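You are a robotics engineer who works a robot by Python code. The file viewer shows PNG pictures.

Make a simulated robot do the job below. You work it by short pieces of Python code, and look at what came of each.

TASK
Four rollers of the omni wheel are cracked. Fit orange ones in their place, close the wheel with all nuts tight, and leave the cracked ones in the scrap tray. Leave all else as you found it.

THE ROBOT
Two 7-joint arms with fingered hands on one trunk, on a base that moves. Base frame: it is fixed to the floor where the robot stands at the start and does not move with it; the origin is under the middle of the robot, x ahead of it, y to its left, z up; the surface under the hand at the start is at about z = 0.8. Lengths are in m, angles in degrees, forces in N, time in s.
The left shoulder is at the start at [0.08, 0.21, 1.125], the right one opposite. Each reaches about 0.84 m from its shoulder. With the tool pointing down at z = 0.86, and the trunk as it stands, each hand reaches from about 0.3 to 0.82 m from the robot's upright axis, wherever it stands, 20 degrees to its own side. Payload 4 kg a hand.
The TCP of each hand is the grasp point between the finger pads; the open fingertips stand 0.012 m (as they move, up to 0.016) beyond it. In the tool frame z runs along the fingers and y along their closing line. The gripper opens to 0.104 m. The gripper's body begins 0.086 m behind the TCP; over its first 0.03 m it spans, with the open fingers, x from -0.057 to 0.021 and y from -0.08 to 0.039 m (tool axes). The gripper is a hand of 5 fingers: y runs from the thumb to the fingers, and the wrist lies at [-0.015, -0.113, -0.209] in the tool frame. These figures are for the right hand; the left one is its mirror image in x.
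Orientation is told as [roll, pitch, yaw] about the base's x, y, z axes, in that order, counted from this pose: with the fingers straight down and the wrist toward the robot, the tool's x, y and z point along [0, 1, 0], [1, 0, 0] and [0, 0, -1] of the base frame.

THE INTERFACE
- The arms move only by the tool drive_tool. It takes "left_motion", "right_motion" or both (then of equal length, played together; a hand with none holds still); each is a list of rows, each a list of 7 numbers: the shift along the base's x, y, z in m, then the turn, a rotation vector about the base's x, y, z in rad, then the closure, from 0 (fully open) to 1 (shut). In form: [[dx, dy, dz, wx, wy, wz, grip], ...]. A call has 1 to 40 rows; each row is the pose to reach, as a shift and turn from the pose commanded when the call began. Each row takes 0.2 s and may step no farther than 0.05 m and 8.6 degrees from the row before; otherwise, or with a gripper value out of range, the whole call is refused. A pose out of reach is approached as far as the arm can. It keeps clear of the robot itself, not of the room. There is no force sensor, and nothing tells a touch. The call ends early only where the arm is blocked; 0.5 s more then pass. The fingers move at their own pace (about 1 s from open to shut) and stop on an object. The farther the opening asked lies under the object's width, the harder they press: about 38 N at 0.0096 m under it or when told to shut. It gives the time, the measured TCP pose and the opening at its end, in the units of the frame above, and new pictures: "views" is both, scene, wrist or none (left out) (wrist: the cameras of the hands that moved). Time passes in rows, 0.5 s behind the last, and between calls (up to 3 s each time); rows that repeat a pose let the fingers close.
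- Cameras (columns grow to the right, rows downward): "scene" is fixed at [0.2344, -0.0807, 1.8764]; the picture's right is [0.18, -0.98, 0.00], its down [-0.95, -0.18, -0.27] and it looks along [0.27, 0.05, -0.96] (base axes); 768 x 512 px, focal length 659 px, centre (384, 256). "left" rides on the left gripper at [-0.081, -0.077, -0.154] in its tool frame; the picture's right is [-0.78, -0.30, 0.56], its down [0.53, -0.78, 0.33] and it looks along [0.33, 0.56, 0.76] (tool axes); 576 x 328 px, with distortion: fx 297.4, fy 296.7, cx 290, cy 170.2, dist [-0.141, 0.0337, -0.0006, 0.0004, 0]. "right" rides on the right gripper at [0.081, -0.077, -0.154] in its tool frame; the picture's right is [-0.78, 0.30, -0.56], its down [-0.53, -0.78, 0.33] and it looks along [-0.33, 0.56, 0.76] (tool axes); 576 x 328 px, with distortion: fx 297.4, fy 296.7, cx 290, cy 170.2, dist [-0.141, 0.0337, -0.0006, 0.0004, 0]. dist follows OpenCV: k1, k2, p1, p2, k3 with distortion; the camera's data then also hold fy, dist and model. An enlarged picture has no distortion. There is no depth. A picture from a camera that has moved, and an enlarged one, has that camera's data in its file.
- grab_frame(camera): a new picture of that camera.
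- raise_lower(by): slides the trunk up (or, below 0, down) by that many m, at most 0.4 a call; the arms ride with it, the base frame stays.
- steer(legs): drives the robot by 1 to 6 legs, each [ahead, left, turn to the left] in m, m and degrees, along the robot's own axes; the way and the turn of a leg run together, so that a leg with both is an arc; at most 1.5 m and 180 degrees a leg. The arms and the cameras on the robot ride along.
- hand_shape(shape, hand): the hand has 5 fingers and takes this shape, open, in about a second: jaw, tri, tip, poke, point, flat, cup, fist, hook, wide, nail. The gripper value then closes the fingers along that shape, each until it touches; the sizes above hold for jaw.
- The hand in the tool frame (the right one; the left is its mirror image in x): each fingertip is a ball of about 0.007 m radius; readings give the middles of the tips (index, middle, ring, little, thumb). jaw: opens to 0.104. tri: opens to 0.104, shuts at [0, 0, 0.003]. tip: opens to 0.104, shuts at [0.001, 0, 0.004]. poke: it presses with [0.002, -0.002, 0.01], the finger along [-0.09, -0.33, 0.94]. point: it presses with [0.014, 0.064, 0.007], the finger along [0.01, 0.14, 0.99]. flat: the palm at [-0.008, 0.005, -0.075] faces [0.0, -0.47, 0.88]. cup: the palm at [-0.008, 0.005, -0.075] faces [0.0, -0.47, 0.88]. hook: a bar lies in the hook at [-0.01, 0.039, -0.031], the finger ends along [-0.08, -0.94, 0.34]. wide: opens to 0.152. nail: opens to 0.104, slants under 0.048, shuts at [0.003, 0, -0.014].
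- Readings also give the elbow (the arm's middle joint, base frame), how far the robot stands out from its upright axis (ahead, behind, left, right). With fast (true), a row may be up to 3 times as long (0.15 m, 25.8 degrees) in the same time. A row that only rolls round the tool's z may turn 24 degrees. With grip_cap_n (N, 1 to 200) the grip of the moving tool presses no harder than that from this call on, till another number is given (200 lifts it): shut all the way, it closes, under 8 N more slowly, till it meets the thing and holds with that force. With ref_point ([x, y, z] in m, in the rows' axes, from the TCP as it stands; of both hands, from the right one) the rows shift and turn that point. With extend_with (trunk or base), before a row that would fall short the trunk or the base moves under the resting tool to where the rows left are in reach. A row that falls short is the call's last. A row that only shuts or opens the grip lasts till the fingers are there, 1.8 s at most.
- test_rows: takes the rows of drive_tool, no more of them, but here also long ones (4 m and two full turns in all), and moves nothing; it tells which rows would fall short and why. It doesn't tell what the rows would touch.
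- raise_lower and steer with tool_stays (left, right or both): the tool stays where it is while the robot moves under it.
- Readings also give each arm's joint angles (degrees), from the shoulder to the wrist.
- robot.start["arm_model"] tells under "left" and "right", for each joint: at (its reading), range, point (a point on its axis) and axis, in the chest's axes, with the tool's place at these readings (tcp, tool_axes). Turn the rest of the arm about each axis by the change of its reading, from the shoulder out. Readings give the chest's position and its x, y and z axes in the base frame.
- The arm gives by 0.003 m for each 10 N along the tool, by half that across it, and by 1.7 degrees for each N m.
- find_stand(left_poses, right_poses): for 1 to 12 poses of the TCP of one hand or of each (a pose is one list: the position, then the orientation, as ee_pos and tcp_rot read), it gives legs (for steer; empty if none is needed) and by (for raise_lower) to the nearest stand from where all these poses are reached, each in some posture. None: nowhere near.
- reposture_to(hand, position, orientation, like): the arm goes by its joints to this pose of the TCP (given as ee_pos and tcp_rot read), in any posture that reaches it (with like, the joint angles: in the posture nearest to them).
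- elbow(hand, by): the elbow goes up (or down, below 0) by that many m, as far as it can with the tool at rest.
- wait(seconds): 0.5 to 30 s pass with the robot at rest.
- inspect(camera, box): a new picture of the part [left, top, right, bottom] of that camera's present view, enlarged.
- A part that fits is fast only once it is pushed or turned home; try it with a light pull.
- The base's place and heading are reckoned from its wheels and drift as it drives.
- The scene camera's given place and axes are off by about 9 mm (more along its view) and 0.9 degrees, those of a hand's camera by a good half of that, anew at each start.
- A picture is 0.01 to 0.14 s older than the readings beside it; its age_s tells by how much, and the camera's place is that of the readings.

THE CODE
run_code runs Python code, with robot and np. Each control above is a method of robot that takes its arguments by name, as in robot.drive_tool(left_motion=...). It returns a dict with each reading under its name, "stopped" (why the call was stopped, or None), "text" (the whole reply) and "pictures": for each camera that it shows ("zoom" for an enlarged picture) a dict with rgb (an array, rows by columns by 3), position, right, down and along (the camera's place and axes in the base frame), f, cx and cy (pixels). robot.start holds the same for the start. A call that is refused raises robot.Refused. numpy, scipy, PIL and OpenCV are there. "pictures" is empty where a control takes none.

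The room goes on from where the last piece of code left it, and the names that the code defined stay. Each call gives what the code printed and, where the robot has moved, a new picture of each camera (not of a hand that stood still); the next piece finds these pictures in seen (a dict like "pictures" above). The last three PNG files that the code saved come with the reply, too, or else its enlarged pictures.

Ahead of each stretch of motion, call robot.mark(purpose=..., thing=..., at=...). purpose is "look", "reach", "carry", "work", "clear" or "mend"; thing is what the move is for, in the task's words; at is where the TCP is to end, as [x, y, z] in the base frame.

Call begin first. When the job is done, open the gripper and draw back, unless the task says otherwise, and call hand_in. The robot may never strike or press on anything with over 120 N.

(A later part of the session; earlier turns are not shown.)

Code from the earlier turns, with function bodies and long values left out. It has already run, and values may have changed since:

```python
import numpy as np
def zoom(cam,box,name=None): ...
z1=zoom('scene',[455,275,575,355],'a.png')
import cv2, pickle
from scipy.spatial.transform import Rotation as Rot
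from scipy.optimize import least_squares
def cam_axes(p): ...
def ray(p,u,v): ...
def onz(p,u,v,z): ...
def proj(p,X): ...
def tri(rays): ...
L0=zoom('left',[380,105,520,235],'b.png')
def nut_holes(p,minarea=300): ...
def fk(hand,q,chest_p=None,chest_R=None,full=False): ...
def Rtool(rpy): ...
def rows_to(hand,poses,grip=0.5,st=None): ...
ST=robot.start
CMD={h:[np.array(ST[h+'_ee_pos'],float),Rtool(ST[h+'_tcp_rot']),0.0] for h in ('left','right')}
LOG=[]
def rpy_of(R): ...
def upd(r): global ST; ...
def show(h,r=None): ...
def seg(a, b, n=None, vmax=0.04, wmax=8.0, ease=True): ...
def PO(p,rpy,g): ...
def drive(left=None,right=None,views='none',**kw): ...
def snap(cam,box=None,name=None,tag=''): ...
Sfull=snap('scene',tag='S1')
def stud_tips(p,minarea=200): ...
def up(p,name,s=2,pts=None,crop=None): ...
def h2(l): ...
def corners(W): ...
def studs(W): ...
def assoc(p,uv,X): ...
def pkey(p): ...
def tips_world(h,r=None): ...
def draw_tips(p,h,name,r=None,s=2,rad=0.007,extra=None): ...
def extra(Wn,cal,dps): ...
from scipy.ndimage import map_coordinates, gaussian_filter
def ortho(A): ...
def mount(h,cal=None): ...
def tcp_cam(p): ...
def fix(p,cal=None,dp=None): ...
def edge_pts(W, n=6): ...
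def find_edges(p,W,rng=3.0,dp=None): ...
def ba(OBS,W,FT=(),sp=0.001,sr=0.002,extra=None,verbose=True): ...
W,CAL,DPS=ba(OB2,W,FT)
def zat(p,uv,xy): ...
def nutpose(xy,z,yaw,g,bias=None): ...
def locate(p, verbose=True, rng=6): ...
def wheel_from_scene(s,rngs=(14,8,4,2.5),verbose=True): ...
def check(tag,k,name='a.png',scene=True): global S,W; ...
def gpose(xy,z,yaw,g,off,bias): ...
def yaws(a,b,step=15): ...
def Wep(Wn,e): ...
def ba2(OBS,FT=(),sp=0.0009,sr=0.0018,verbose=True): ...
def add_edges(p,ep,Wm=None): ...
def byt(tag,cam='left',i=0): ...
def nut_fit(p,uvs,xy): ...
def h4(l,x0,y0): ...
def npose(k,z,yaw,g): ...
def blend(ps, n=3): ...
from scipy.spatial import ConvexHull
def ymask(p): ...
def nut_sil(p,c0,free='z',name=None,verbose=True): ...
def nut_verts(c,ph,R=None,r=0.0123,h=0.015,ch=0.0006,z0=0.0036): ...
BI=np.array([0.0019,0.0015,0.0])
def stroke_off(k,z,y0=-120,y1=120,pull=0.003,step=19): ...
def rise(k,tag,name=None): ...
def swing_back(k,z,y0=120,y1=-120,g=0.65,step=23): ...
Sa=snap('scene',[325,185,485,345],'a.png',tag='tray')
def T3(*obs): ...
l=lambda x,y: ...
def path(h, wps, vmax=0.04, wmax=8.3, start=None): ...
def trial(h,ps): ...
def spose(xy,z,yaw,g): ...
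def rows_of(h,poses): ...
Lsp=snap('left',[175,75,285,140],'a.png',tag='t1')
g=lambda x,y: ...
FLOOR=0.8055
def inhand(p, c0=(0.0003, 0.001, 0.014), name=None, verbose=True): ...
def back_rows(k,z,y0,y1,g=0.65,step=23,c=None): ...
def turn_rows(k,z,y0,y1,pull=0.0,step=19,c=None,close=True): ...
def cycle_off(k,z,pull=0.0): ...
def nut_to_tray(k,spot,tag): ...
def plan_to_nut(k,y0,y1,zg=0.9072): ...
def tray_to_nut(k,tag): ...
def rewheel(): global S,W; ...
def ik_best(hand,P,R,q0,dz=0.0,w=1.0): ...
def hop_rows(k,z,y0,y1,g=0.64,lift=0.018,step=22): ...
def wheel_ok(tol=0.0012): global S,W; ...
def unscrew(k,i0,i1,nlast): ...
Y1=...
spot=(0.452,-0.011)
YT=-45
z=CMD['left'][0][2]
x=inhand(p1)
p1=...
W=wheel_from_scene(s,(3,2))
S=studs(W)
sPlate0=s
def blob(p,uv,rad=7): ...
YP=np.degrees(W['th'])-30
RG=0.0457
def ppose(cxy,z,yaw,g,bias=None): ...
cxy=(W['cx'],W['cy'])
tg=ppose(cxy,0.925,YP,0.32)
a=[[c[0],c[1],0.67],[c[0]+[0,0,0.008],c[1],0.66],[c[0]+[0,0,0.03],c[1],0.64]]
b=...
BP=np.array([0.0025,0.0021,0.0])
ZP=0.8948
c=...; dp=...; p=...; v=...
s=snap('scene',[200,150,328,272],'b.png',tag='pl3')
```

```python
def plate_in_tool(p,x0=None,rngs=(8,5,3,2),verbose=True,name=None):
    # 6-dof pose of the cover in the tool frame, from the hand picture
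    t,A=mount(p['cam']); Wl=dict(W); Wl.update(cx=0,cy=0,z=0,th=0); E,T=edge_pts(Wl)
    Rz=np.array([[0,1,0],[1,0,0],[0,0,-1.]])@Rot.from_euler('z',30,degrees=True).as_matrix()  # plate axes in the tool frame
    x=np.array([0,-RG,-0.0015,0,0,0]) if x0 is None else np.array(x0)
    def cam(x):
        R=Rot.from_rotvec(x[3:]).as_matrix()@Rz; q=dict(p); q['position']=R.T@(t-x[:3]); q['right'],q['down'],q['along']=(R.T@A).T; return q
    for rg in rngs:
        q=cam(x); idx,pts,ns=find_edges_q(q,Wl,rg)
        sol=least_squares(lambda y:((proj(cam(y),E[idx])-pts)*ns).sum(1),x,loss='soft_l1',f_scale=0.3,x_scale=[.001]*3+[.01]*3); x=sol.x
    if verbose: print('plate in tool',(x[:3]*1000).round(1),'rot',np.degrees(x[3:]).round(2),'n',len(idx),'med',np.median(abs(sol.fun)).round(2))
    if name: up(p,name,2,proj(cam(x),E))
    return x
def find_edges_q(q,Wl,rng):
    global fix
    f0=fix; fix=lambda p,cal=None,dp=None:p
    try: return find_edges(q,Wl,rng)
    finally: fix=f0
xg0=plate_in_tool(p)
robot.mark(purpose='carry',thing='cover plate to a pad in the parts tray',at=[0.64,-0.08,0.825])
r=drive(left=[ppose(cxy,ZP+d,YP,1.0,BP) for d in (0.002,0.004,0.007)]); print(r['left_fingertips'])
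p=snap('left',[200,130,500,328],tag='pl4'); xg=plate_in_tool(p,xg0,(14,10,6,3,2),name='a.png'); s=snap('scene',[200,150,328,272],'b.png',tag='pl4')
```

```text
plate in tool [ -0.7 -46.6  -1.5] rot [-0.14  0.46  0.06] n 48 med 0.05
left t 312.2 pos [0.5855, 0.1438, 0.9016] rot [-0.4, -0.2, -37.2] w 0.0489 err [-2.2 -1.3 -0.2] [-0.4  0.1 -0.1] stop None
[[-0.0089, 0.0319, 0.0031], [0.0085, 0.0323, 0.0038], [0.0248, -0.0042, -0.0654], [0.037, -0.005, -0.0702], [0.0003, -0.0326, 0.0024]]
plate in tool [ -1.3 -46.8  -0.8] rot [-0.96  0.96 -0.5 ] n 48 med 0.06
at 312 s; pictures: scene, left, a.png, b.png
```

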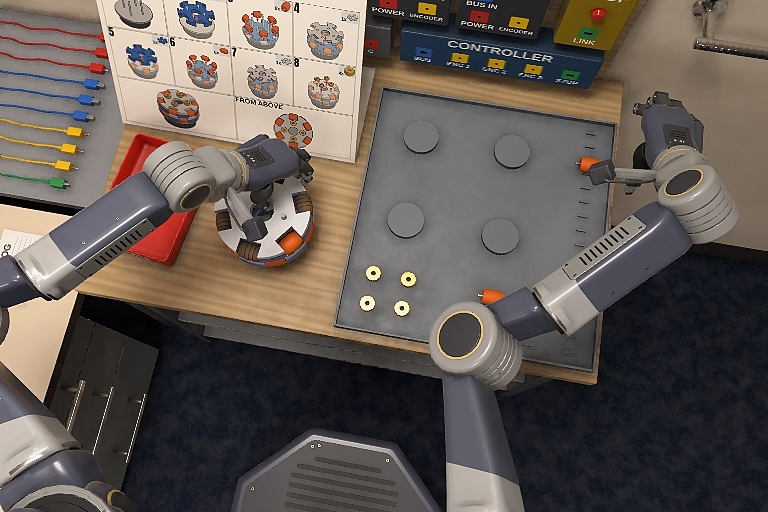

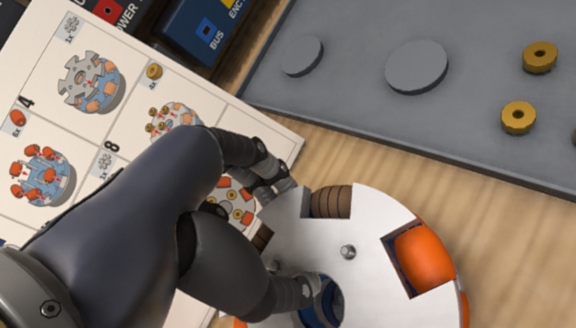

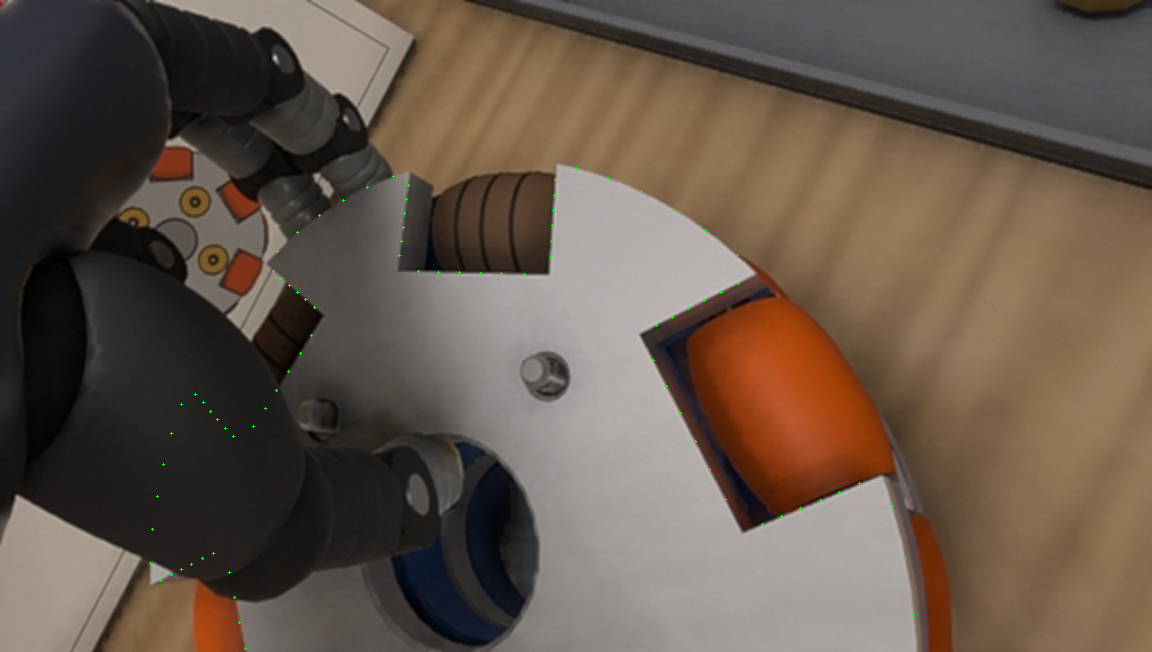

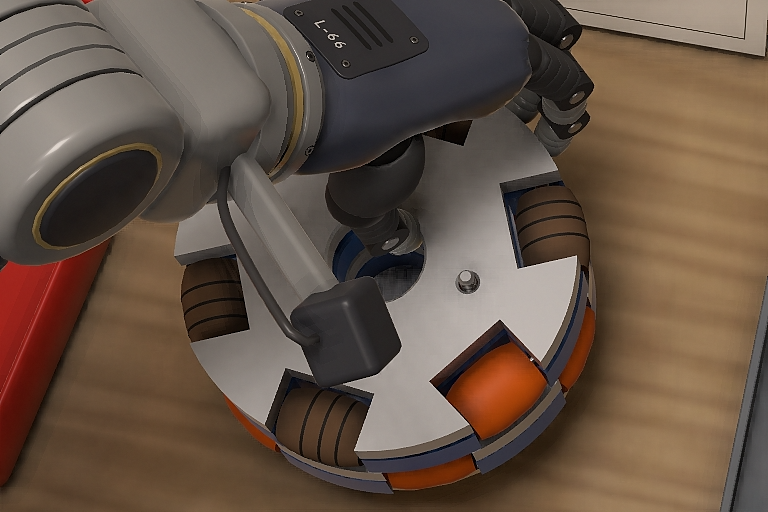

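```python
r=drive(left=[ppose(cxy,ZP+d,YP,1.0,BP) for d in (0.011,0.017,0.023,0.030,0.036)]); print(r['left_fingertips'])
p=snap('left',[200,130,500,328],tag='pl5'); xg=plate_in_tool(p,xg,(10,6,3,2),name='a.png'); s=snap('scene',[190,140,340,272],'b.png',tag='pl5')
Lp=snap('left',[370,20,480,115],'c.png',tag='pl5')
```

```text
left t 313.8 pos [0.588, 0.1442, 0.9312] rot [0.0, 0.1, -37.1] w 0.0486 err [ 0.3 -0.9  0.4] [ 0.1  0.1 -0. ] stop None
[[-0.0089, 0.0319, 0.0031], [0.0085, 0.0323, 0.0038], [0.0248, -0.0042, -0.0654], [0.0367, -0.0059, -0.0701], [0.0008, -0.0324, 0.0027]]
plate in tool [ -0.2 -46.9  -0.9] rot [-0.79  0.4   0.22] n 48 med 0.06
at 314 s; pictures: scene, left, a.png, b.png, c.png
```

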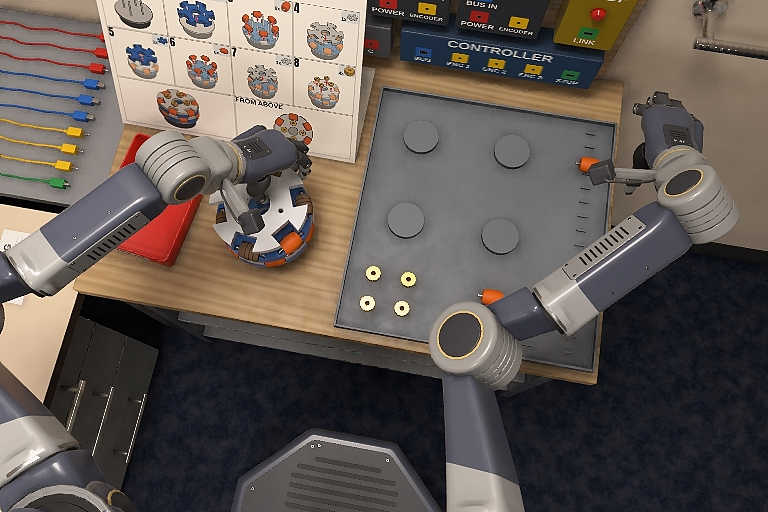

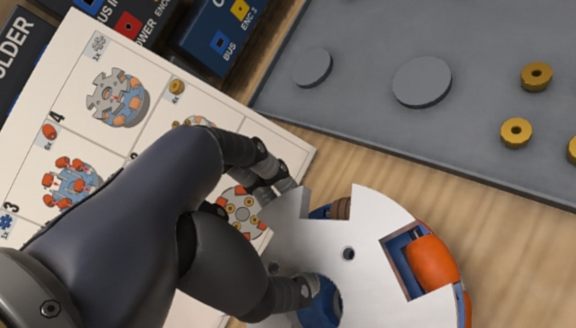

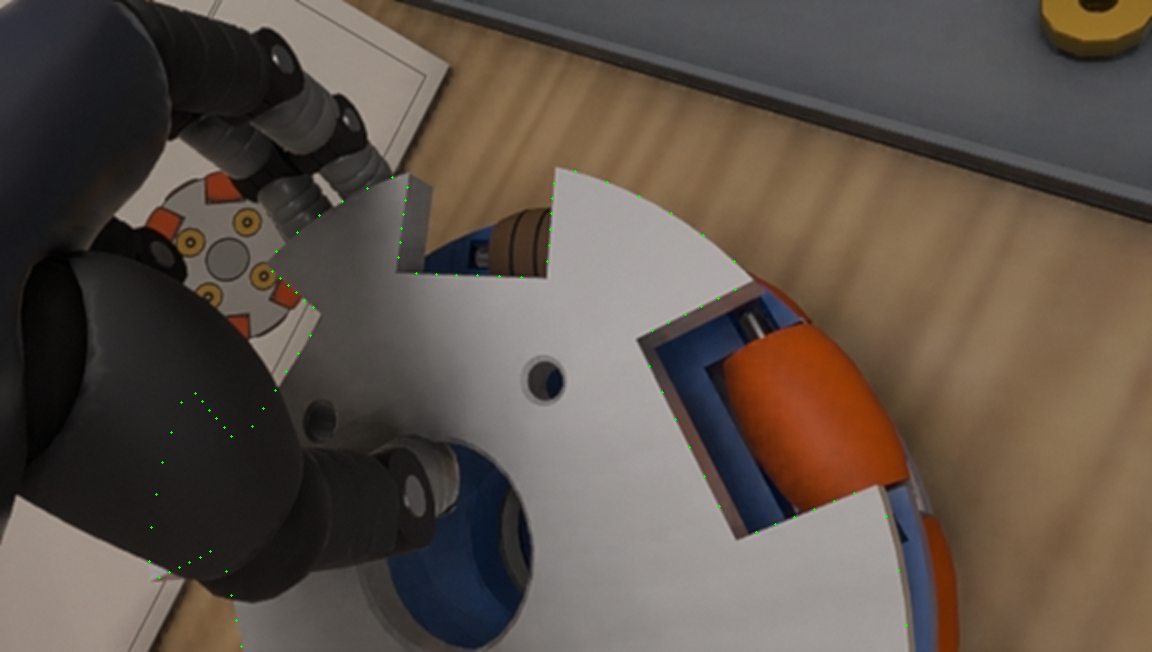

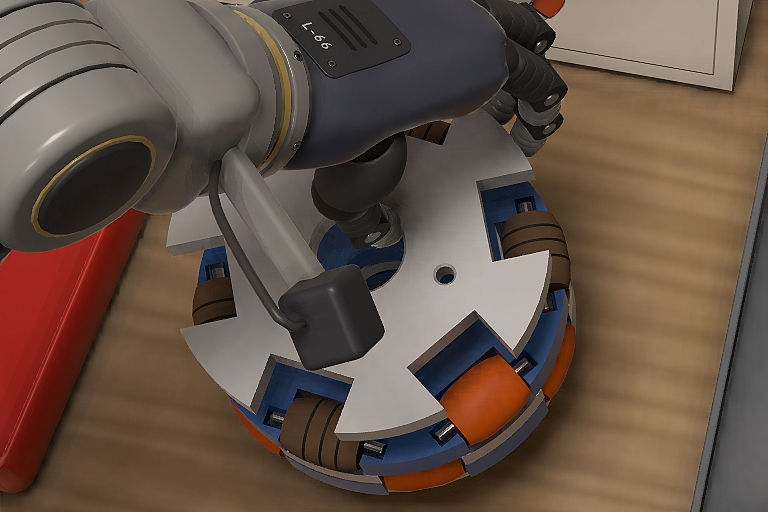

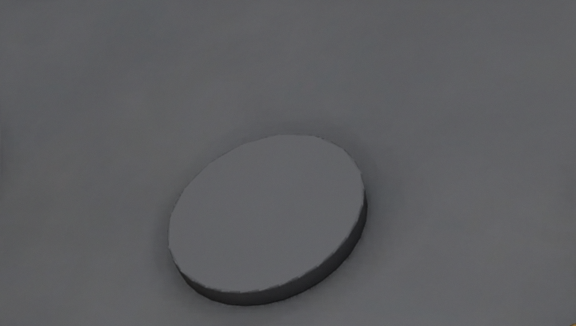

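```python
P,R=tcp_cam(Lp); DPS[pkey(Lp)]=np.r_[P-Lp['tcp'],Rot.from_matrix(R@Lp['Rt'].T).as_rotvec()]/2
Xp,e=T3((Sa,(387,111.5)),(Lp,(266.5,214))); print(Xp,e)
PADZ=float(np.mean([Xp[2],0.8156,0.8141])); pxy=(Xp[0]+0.001,Xp[1]-0.002); print(PADZ,pxy)
tg=ppose(pxy,PADZ+0.0101+0.014,YP,1.0,BP); c=CMD['left'][0]; c2=c*[1,1,0]; m=tg[0]*[1,1,0]; at=lambda f,z:c2+(m-c2)*f+[0,0,z]
ps=path('left',[(0.18,at(0.1,0.942),(0,0,YP),1),(0.6,at(0.78,0.935),(0,0,YP),1),(0.82,at(0.98,0.885),(0,0,YP),1),(1,tg[0],(0,0,YP),1)],vmax=0.028)
ps+=[ppose(pxy,PADZ+0.0101+d,YP,1.0,BP) for d in (0.007,0.003,0.001,0.0)]
if trial('left',ps):
    r=drive(left=ps); print(r['left_fingertips'],r['left_joint angles'])
    p=snap('left',[200,130,500,328],tag='pl6'); xg2=plate_in_tool(p,xg,(10,6,3,2),name='a.png')
sOpen=snap('scene',[200,160,328,272],'b.png',tag='open')
```

```text
[ 0.6033 -0.0498  0.8117] [0.0001 0.0001]
0.8138 (np.float64(0.6043), np.float64(-0.0518))
21 every row is in reach
left t 318.3 pos [0.6425, -0.0793, 0.8278] rot [0.1, 0.2, -37.2] w 0.0482 err [-0.7 -2.   3.9] [ 0.2  0.1 -0.1] stop None
[[-0.0089, 0.0319, 0.0031], [0.0092, 0.0313, 0.0034], [0.0248, -0.0042, -0.0654], [0.0367, -0.0059, -0.0701], [0.0008, -0.0324, 0.0027]] [0.9, 81.4, -96.3, 48.5, 78.1, -43.5, 15.8]
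plate in tool [ -0.3 -47.   -0.7] rot [-0.82  1.19  0.14] n 40 med 0.06
at 318 s; pictures: scene, left, a.png, b.png
```

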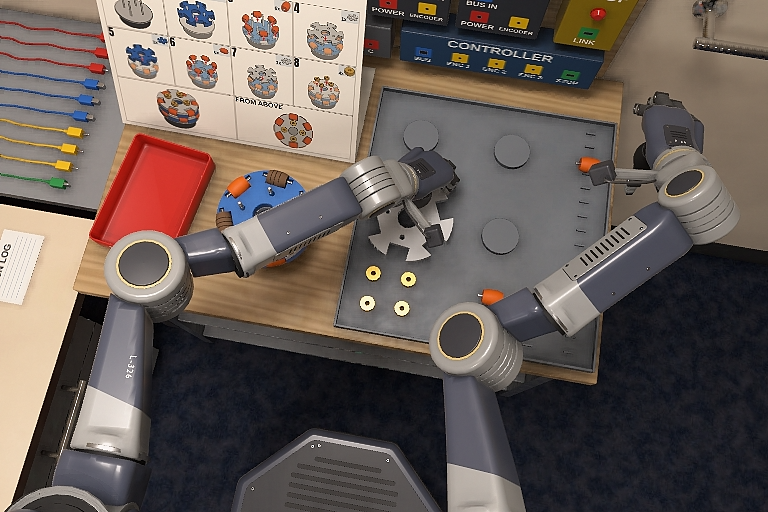

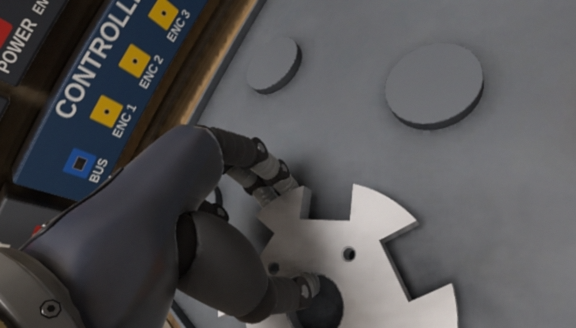

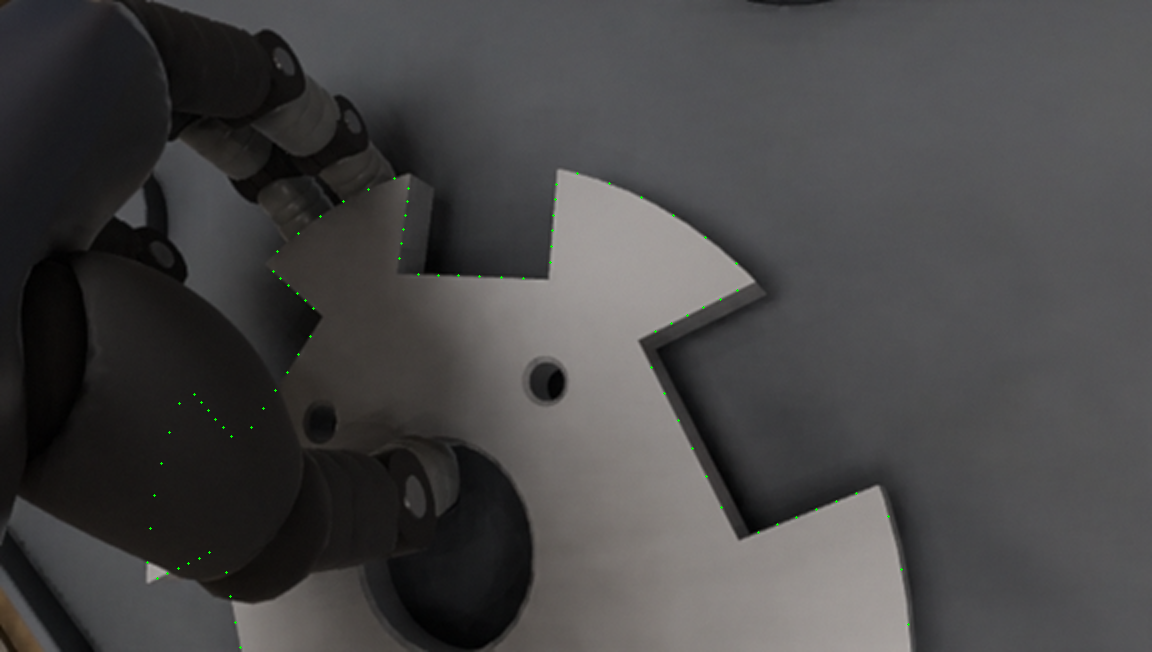

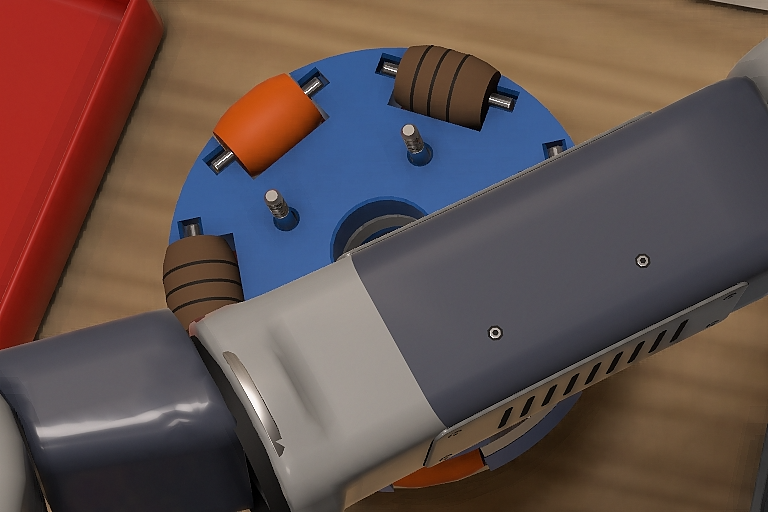

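```python
Lq=snap('left',[370,30,500,140],'a.png',tag='pl6'); P,R=tcp_cam(Lq); DPS[pkey(Lq)]=np.r_[P-Lq['tcp'],Rot.from_matrix(R@Lq['Rt'].T).as_rotvec()]/2; print(P,Lq['tcp'])
sp=snap('scene',[355,175,525,290],'b.png',tag='pl6')
def pad_fit(p,c0,r0=0.03):
    # circle fit to the pad's top edge (the half with a dark side under it is strongest)
    q=fix(p); g_=gaussian_filter(p['rgb'].astype(float).mean(2),0.8); c=np.array(c0,float); a=np.linspace(0,2*np.pi,72,endpoint=False); E=np.c_[np.cos(a),np.sin(a),0*a]; r=r0
    for rg in (12,6,3):
        uv=proj(q,c+r*E); n=proj(q,c+(r+1e-4)*E)-uv; n/=np.linalg.norm(n,axis=1)[:,None]; ss=np.arange(-rg-2,rg+2.01,.25); pts=[];ii=[]
        for i in range(len(a)):
            xy=uv[i]+ss[:,None]*n[i]; v=map_coordinates(g_,[xy[:,1],xy[:,0]],order=1); dv=-(v[6:]-v[:-6]); j=np.argmax(dv)
            if dv[j]>2: pts.append(uv[i]+ss[j+3]*n[i]); ii.append(i)
        X=np.array([onz(q,*u,c[2])[:2] for u in pts]); so=least_squares(lambda x:np.linalg.norm(X-x[:2],axis=1)-x[2],[c[0],c[1],r],loss='soft_l1',f_scale=2e-4); c[:2]=so.x[:2]; r=so.x[2]
    return proj(q,c)[0],r,len(pts)
c0=onz(fix(Sa),689,162.5,0.815)
ua=pad_fit(Sa,c0); ul=pad_fit(Lq,c0); print(ua,ul); print('pad2',T3((Sa,ua[0]),(Lq,ul[0])))
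c0=np.array([0.6033,-0.0498,0.813]); ua=pad_fit(Sa,c0); ul=pad_fit(Lp,c0); print(ua,ul); print('pad1',T3((Sa,ua[0]),(Lp,ul[0])))
q=fix(p); Rt=Rot.from_rotvec(DPS[pkey(Lq)][3:]).as_matrix()@p['Rt']; print('plate top centre',p['tcp']+DPS[pkey(Lq)][:3]+Rt@xg2[:3])
```

```text
[ 0.64197763 -0.08010443  0.82784429] [ 0.6425 -0.0793  0.8278]
(array([689.29661276, 162.26008485]), np.float64(0.030639366415095362), 72) (array([262.87711081, 162.50027633]), np.float64(0.030881817950353004), 72)
pad2 (array([ 0.604 , -0.2106,  0.8116]), array([0.0011, 0.0011]))
(array([386.7511599 , 110.95068631]), np.float64(0.03064779945246987), 72) (array([259.90701118, 212.0095487 ]), np.float64(0.030954305894392006), 72)
pad1 (array([ 0.6041, -0.0495,  0.813 ]), array([0.0009, 0.0009]))
plate top centre [ 0.6045895  -0.05150982  0.82867205]
at 318 s; pictures: a.png, b.png
```

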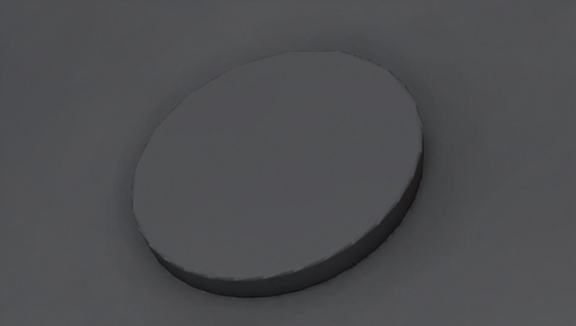

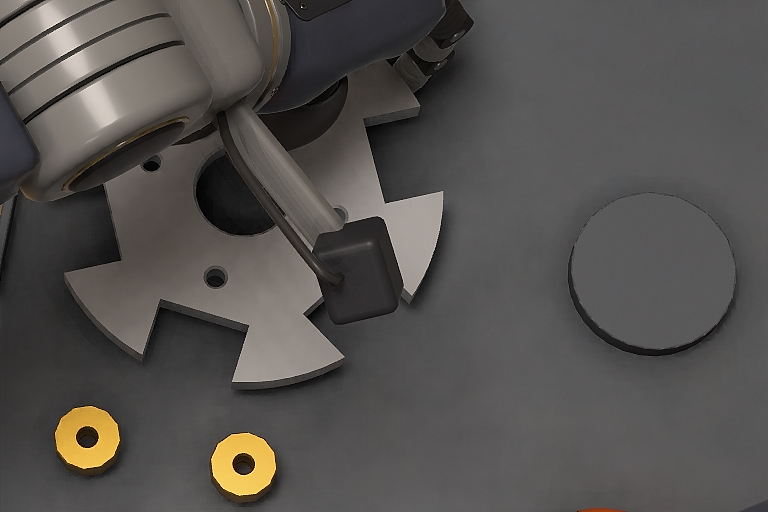

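```python
pz=snap('left',[285,175,420,265],tag='pl6'); up(pz,'a.png',2)
for l_ in LOG[-4:]: print(l_['time'],l_['chest position'],l_['chest axes'][2],l_['left_ee_pos'],l_['right_ee_pos'])
zt_=0.8287
for a_,b_ in (((408,173),(433,186)),((755,282),(767,294)),((638,340),(658,349))):
    X=onz(fix(p),*g(*a_),zt_); print(zat(p,g(*b_),X[:2]))
for a_,b_ in (((232,382),(235,389)),((344,358),(344,364)),((141,355),(144,362))):
    X=onz(fix(sp),*a_,zt_); print(zat(sp,b_,X[:2]))
```

```text
311.0 [0.0052, -0.0001, 1.1289] [0.0036, 0.0002, 1.0] [0.588, 0.1447, 0.8951] [0.7091, -0.3606, 0.9906]
312.2 [0.0054, -0.0, 1.1289] [0.0037, 0.0003, 1.0] [0.5855, 0.1438, 0.9016] [0.7092, -0.3605, 0.9905]
313.8 [0.0053, 0.0001, 1.1289] [0.0037, 0.0003, 1.0] [0.588, 0.1442, 0.9312] [0.7092, -0.3604, 0.9905]
318.3 [0.0041, -0.0008, 1.1345] [0.0033, -0.0005, 1.0] [0.6425, -0.0793, 0.8278] [0.7096, -0.3636, 0.9895]
(np.float64(0.8178), np.float64(0.0003))
(np.float64(0.8187), np.float64(0.0001))
(np.float64(0.8172), np.float64(0.0001))
(np.float64(0.8197), np.float64(0.0014))
(np.float64(0.8211), np.float64(0.0005))
(np.float64(0.8194), np.float64(0.0011))
at 318 s; pictures: a.png
```

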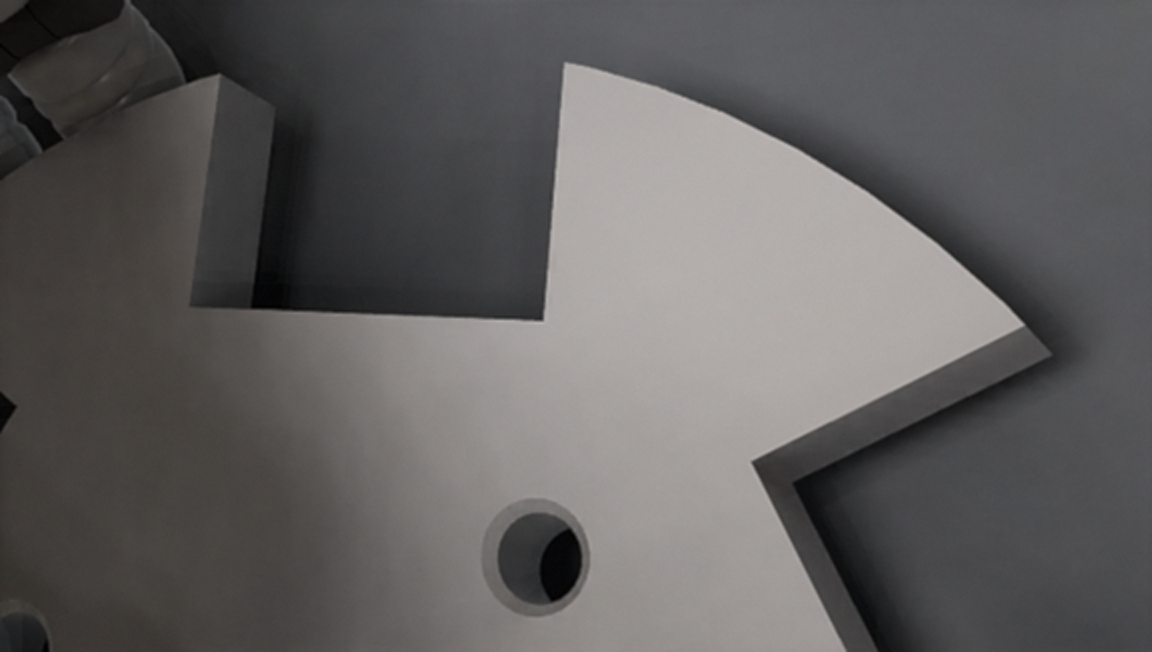

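```python
z=CMD['left'][0][2]
r=drive(left=[ppose(pxy,z-d,YP,1.0,BP) for d in (0.0025,0.0045)]); print(r['left_fingertips'],r['chest position'])
p=snap('left',[200,130,500,328],tag='pl7'); xg2=plate_in_tool(p,xg,(10,6,3,2),name='a.png'); print(tcp_cam(p)[0])
```

```text
left t 318.9 pos [0.643, -0.0796, 0.8276] rot [-0.2, 0.5, -37.2] w 0.0482 err [-0.2 -2.3  8.2] [ 0.1  0.5 -0.1] stop None
[[-0.0089, 0.0317, 0.0043], [0.0092, 0.0313, 0.0034], [0.0248, -0.0042, -0.0654], [0.0367, -0.0059, -0.0701], [0.0012, -0.0337, 0.0032]] [0.0017, -0.0011, 1.1349]
plate in tool [ -0.2 -47.4  -0.7] rot [-0.89  1.28  0.21] n 40 med 0.05
[ 0.64129309 -0.07922211  0.82784604]
at 319 s; pictures: scene, a.png
```

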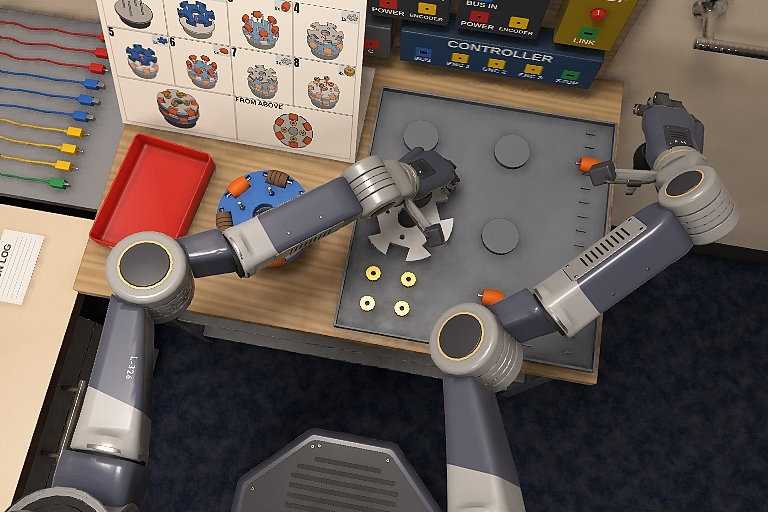

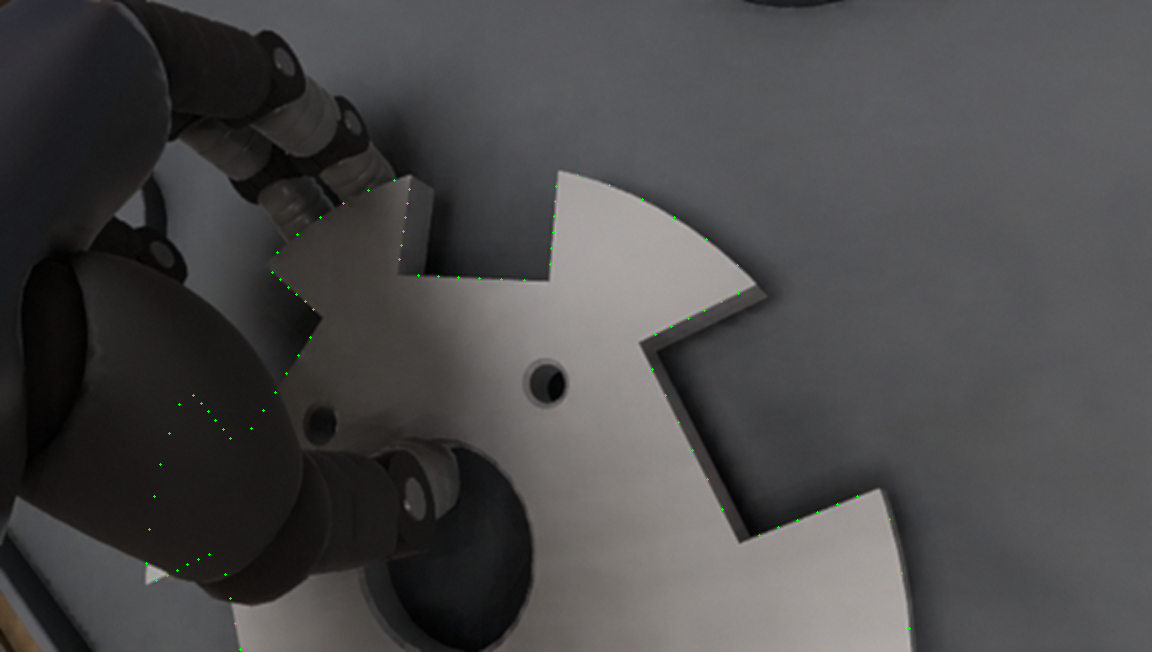

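```python
ZPAD_TCP=0.8268
robot.mark(purpose='clear',thing='cover plate, resting on its pad',at=[0.643,-0.079,0.87])
a=ppose(pxy,ZPAD_TCP,YP,1.0,BP); b=ppose(pxy,ZPAD_TCP,YP,0.36,BP)
r=drive(left=[a,b,ppose(pxy,ZPAD_TCP+0.006,YP,0.35,BP),ppose(pxy,ZPAD_TCP+0.02,YP,0.35,BP),ppose(pxy,ZPAD_TCP+0.04,YP,0.38,BP)])
p=snap('left',[200,130,500,328],tag='pl8'); x8=plate_in_tool(p,xg2+[0,0,0.039,0,0,0],(12,8,5,3,2),name='a.png')
P,R=tcp_cam(p); print('plate top centre',(P+p['tcp'])/2+p['Rt']@x8[:3])
# roller shape from the first scene enlargement of the spares
def barrel(c,ax,L=0.0315,r0=0.0137,r1=0.0105,n=24,m=9):
    ax=np.array(ax)/np.linalg.norm(ax); u=np.cross(ax,[0,0,1.]); u/=np.linalg.norm(u); v=np.cross(u,ax); a=np.linspace(0,2*np.pi,n,endpoint=False)
    return np.vstack([c+ax*t*L/2+(r0-(r0-r1)*t*t)*(np.outer(np.cos(a),u)+np.outer(np.sin(a),v)) for t in np.linspace(-1,1,m)])
def omask(p):
    hsv=cv2.cvtColor(cv2.GaussianBlur(p['rgb'],(0,0),0.7),cv2.COLOR_RGB2HSV); return ((hsv[...,0]<=14)&(hsv[...,0]>=4)&(hsv[...,1]>=170)&(hsv[...,2]>35)).astype(np.uint8)
def outline(p,uv,mask=omask):
    cs,_=cv2.findContours(mask(p),cv2.RETR_EXTERNAL,cv2.CHAIN_APPROX_NONE); cs=[c for c in cs if len(c)>40]
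    return max(cs,key=lambda c:cv2.pointPolygonTest(c,(float(uv[0]),float(uv[1])),True))[:,0].astype(float)
def hull_res(q,V,B):
    H=ConvexHull(proj(q,V)).equations; return (B@H[:,:2].T+H[:,2]).max(1)+0.5
B1=outline(z1,(212,345)); B2=outline(Lsp,(385,200)); q1,q2=fix(z1),fix(Lsp)
def f(x):
    V=barrel(x[:3],[np.sin(x[3]),np.cos(x[3]),0],*x[4:7],n=36); return np.r_[hull_res(q1,V,B1),hull_res(q2,V+[x[7],0,0],B2)]
so=least_squares(f,[0.442,-0.21,0.818,0,0.0315,0.0137,0.0105,0],loss='cauchy',f_scale=1,x_scale=[.001]*3+[.02]+[.001]*4); print(so.x.round(4),np.median(abs(so.fun)))
```

```text
left t 321.1 pos [0.6412, -0.0802, 0.8686] rot [-0.1, 0.0, -37.1] w 0.0624 err [-2.  -2.9  1.8] [-0.1  0.1 -0. ] stop None
plate in tool [  1.2 -46.2  40.8] rot [ 0.08 -0.07  0.67] n 51 med 0.05
plate top centre [ 0.60491878 -0.0515799   0.82728477]
[ 4.414e-01 -2.099e-01  8.169e-01  2.000e-04  3.170e-02  1.300e-02
  1.060e-02  3.000e-03] 0.5236517933369953
at 321 s; pictures: scene, left, a.png
```

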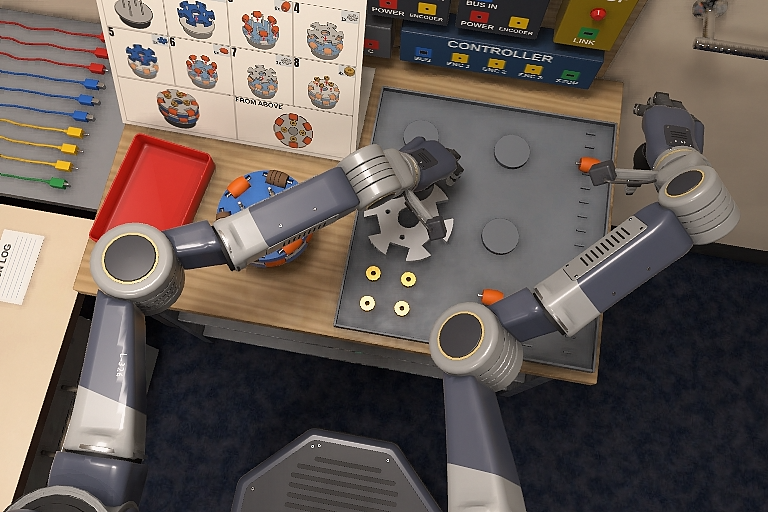

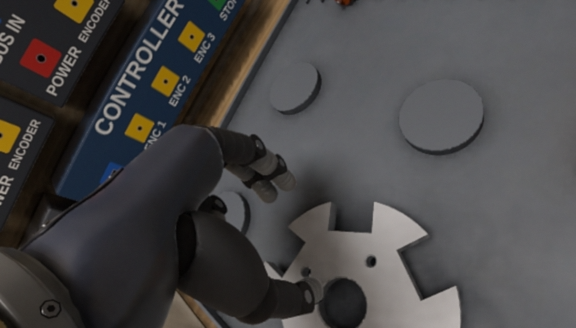

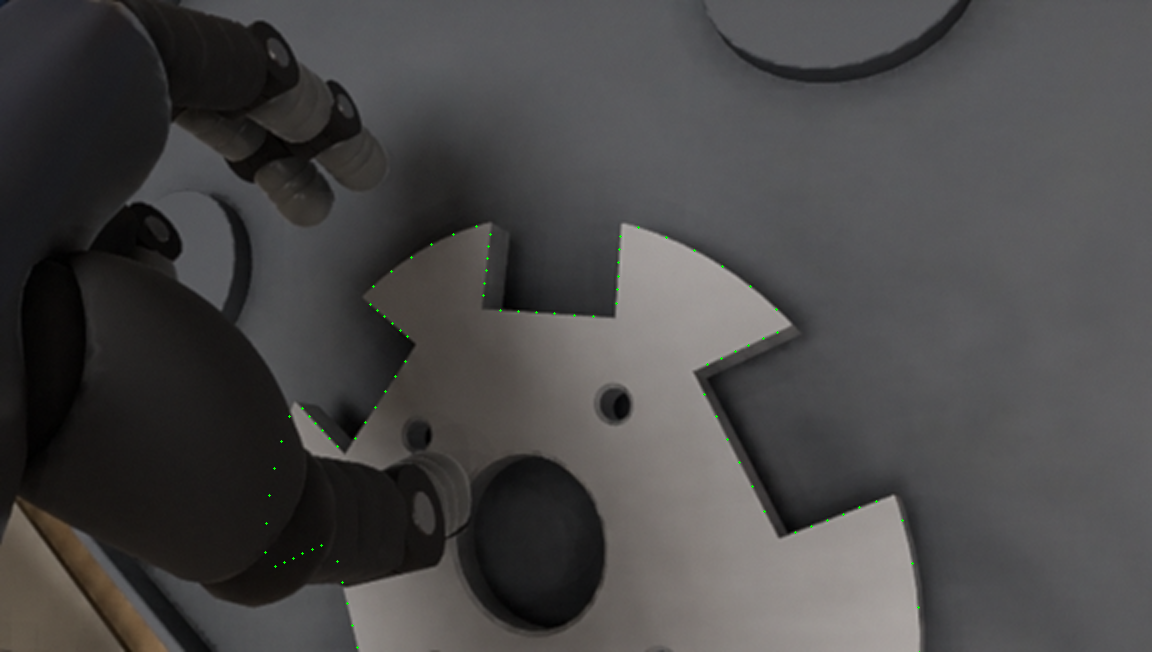

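```python
PLATE_PAD=(P+p['tcp'])/2+p['Rt']@x8[:3]
v=byt('n1a',i=1); X=onz(fix(v),*g(997,264),W['z']); print([zat(v,g(*uv),X[:2]) for uv in ((1037,285),(1094,317))])
v=byt('n2i',i=1); X=onz(fix(v),*g(960,149),W['z']); print([zat(v,g(*uv),X[:2]) for uv in ((985,163),)])
# orange roller k=4 in three views of epoch 1 and k=1 in the open scene view
def rcen(Wm,k,rr,z,dt=0.0):
    a=Wm['th']+k*np.pi/3; e=np.array([np.cos(a),np.sin(a),0]); t=np.array([-e[1],e[0],0]); return np.array([Wm['cx'],Wm['cy'],z])+e*rr+t*dt,t,e
vs=[(byt('pl2'),4),(sPlate0,4),(sPlate0,1),(sOpen,1)]
Bs=[outline(v,proj(fix(v),rcen(W,k,0.066,0.89)[0])[0]) for v,k in vs]
def f(x):
    out=[]
    for (v,k),B in zip(vs,Bs):
        c,t,e=rcen(W,k,x[0],x[1],x[2] if k==4 else x[3]); out.append(hull_res(fix(v),barrel(c,t,0.0317,0.013,0.0106,n=36),B))
    return np.concatenate(out)
so=least_squares(f,[0.064,0.883,0,0],loss='cauchy',f_scale=0.6,x_scale=.001); print(so.x.round(4),(abs(so.fun)<1).mean())
c,t,e=rcen(W,4,so.x[0],so.x[1],so.x[2]); up(vs[0][0],'a.png',2,proj(fix(vs[0][0]),barrel(c,t,0.0317,0.013,0.0106,n=18,m=5)))
pts=[]
for k in range(6):
    c,t,e=rcen(W,k,so.x[0],so.x[1]); pts+=[c+t*0.0235,c-t*0.0235]+list(barrel(c,t,0.0317,0.013,0.0106,n=12,m=3))
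up(sOpen,'b.png',3,proj(fix(sOpen),np.array(pts+list(S))),(140,20,600,330))
```

```text
[(np.float64(0.8863), np.float64(0.0)), (np.float64(0.8698), np.float64(0.0002))]
[(np.float64(0.8904), np.float64(0.0001))]
[ 6.410e-02  8.828e-01  4.000e-04 -1.000e-04] 0.5646853146853147
at 321 s; pictures: a.png, b.png
```

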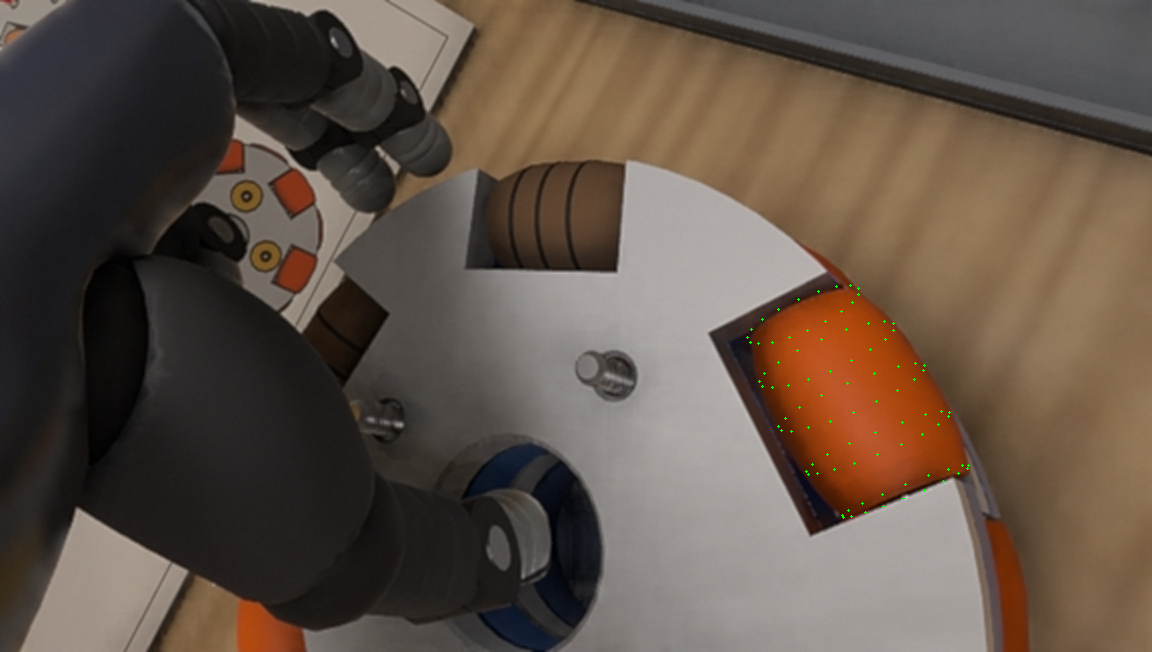

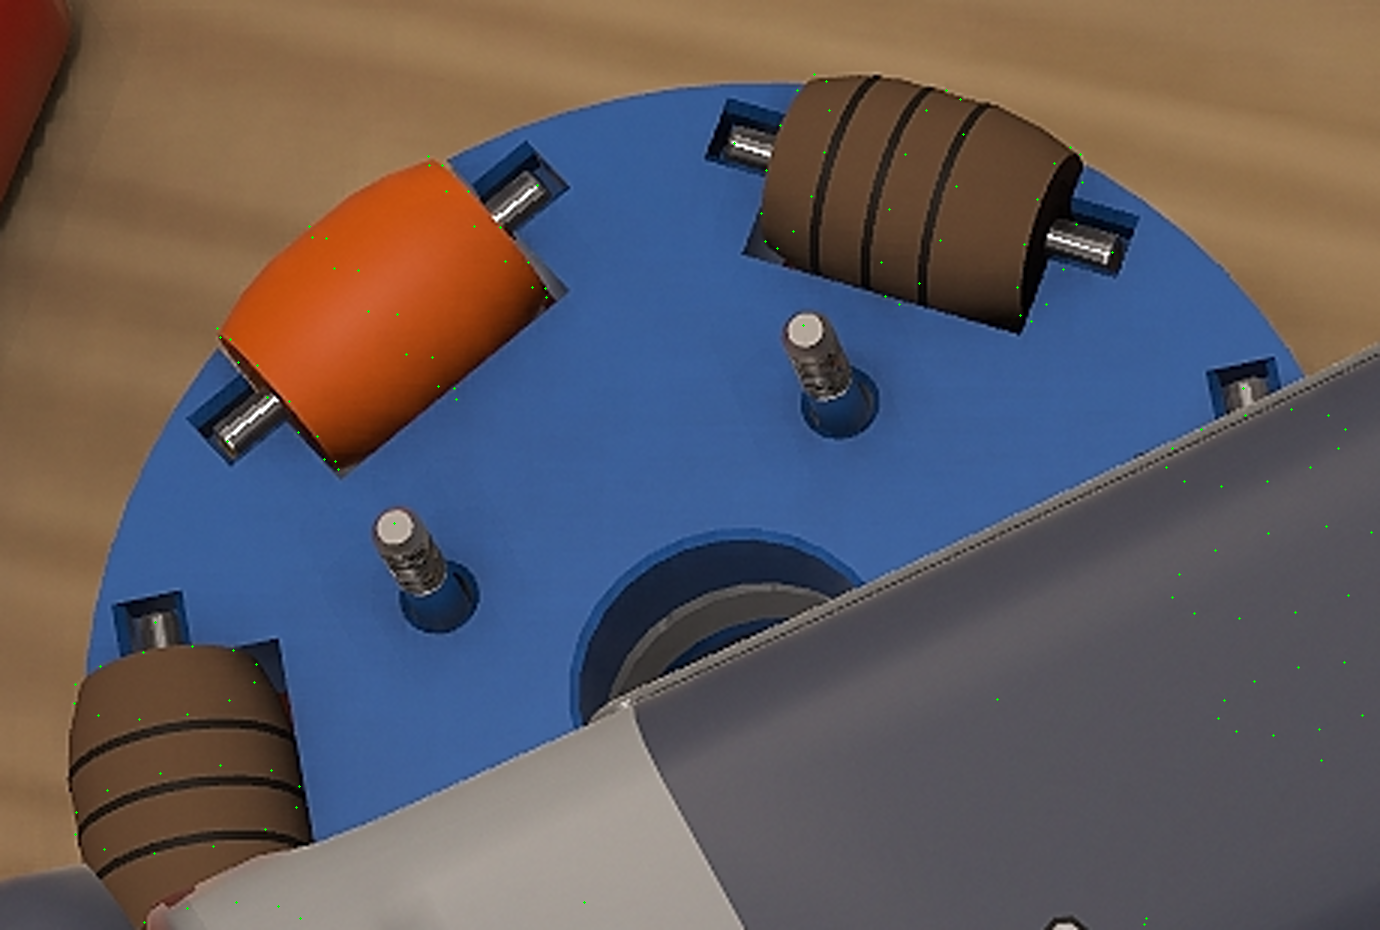

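```python
ZC=0.8863; ZA=0.8828; RA=0.0641
hv=byt('n2d',i=1); sv=byt('n2e','scene'); Pc,Rc=tcp_cam(hv); DPS[pkey(hv)]=np.r_[Pc-hv['tcp'],0,0,0]/2
def intool(X,v): return (v['Rt'].T@(X-v['tcp']-DPS[pkey(v)][:3])*1000).round(1)
for nm,a_,b_ in (('thumb screw',(80,402),g(651,607)),('index dip screw',(617,314),None)):
    if b_: X,e=T3((sv,a_),(hv,b_)); print(nm,intool(X,hv),e)
hv0=byt('n2d',i=0)
for nm,a_,b_ in (('thumb screw',(80,402),g(468,465)),('index dip',(617,314),g(414,83)),('index pip',(624,252),g(335,12))):
    X,e=T3((sv,a_),(hv0,b_)); print(nm,intool(X,hv0),e)
def rpose(Wm,k,case,tau,d,g,dz=0.0,dr=0.0,dt=0.0,dy=0.0,bias=None,hand='left'):
    # case A: thumb inside, B: fingers inside. The roller's centre lies at tool (0.0003, 0.001+dy, 0.003+d)
    c,t,e=rcen(Wm,k,RA+dr,ZA+dz,dt); tr=np.radians(tau); line=e*np.cos(tr)-np.array([0,0,1.])*np.sin(tr)   # inner to outer
    y=line if case=='A' else -line; z=-(e*np.sin(tr)+np.array([0,0,1.])*np.cos(tr)); R=np.c_[np.cross(y,z),y,z]
    return [c-R@np.array([0.0003,0.001+dy,0.003+d])+(BI if bias is None else bias),R,g]
RC={5:('A',30,0.0032),0:('A',35,0.005),3:('B',30,0.003),2:('B',30,0.003)}
for k,(cs,tau,d) in RC.items():
    q=rpose(W,k,cs,tau,d,0.6); print(k,q[0].round(4),rpy_of(q[1]).round(1),end=' ')
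    qq,m,e=ik_best('left',q[0],q[1],np.array([45,80,-60,90,70,-80,0.]),0.01); print(qq.round(),m.min().round(),round(e,1))
```

```text
thumb screw [ -7.1 -36.8 -16. ] [0. 0.]
thumb screw [ -6.9 -37.  -16. ] [0.0002 0.0002]
index dip [-17.9  33.  -11. ] [0.0003 0.0003]
index pip [-19.3  37.9 -35.2] [0.0004 0.0004]
5 [0.5762 0.1108 0.8887] [  0.   30.  -67.1] [ 15.  90. -93.  52.  96. -82. -31.] 33.0 0.0
0 [0.618  0.1634 0.8899] [-0.  35.  -7.1] [  12.   92. -100.   31.   99.  -85.   12.] 29.0 0.0
3 [0.4832 0.1802 0.8875] [  0.  -30.   -7.1] [  74.   69. -115.  126.   -7.  -52.   79.] 21.0 0.0
2 [0.524  0.2346 0.8875] [  0.  -30.  -67.1] [ 66.  56. -69.  74. 114. -73. -74.] 41.0 0.0
at 321 s; pictures: none, as the robot has not moved
```

```python
lf=dict(robot.start['pictures']['left']); lf.update(cam='left',tcp=L0['tcp'],Rt=L0['Rt'])
for a_,b_ in (((139,134),(298,200)),((213,155),(364,173)),((170,265),(407,289)),((91,237),(322,310))): print(T3((Sfull,a_),(lf,b_)))
def backoff(q,d,up_=0.0,g=None): return [q[0]-q[1][:,2]*d+[0,0,up_],q[1],q[2] if g is None else g]
def wp(t,q): return (t,q[0],rpy_of(q[1]),q[2])
q=rpose(W,5,*RC[5],0.67); hov=backoff(q,0.028)
c=CMD['left']
ps=path('left',[(0.35,(0.625,-0.03,0.935),(0,10,-46),0.5),(0.8,hov[0]+[0.006,-0.025,0.025],(0,27,-64),0.66),wp(1,hov)],vmax=0.035,wmax=7)
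if trial('left',ps+[q]):
    robot.mark(purpose='reach',thing='cracked roller (right one)',at=[float(v) for v in q[0]])
    r=drive(left=ps); print(r['left_joint angles'],r['chest position'])
    p=snap('left',[200,130,500,328],tag='c5a')
    def roller_pts(Wm):
        pts=[]
        for k in range(6):
            c,t,e=rcen(Wm,k,RA,ZA); pts+=[c+t*0.0235,c-t*0.0235]
        a=np.linspace(0,2*np.pi,60); 
        return np.vstack([pts,studs(Wm),np.c_[Wm['cx']+Wm['Rp']*np.cos(a),Wm['cy']+Wm['Rp']*np.sin(a),0*a+ZC]])
    draw_tips(p,'left','a.png',extra=roller_pts(W)); s=snap('scene',[200,160,328,272],tag='c5a'); up(s,'b.png',1,proj(fix(s),roller_pts(W)))
```

```text
(array([0.6698, 0.4269, 0.8381]), array([0.0004, 0.0004]))
(array([0.6641, 0.3016, 0.8078]), array([0.0015, 0.0015]))
(array([0.4569, 0.3218, 0.8162]), array([0.0004, 0.0004]))
(array([0.4742, 0.4482, 0.848 ]), array([0., 0.]))
12 every row is in reach
left t 323.8 pos [0.5799, 0.0949, 0.9126] rot [0.0, 29.9, -66.8] w 0.035 err [-1.8 -3.  -0.3] [-0.1 -0.   0.3] stop None
[12.7, 92.2, -90.9, 50.7, 95.6, -84.4, -29.0] [0.0039, -0.0005, 1.1374]
at 324 s; pictures: scene, left, a.png, b.png
```

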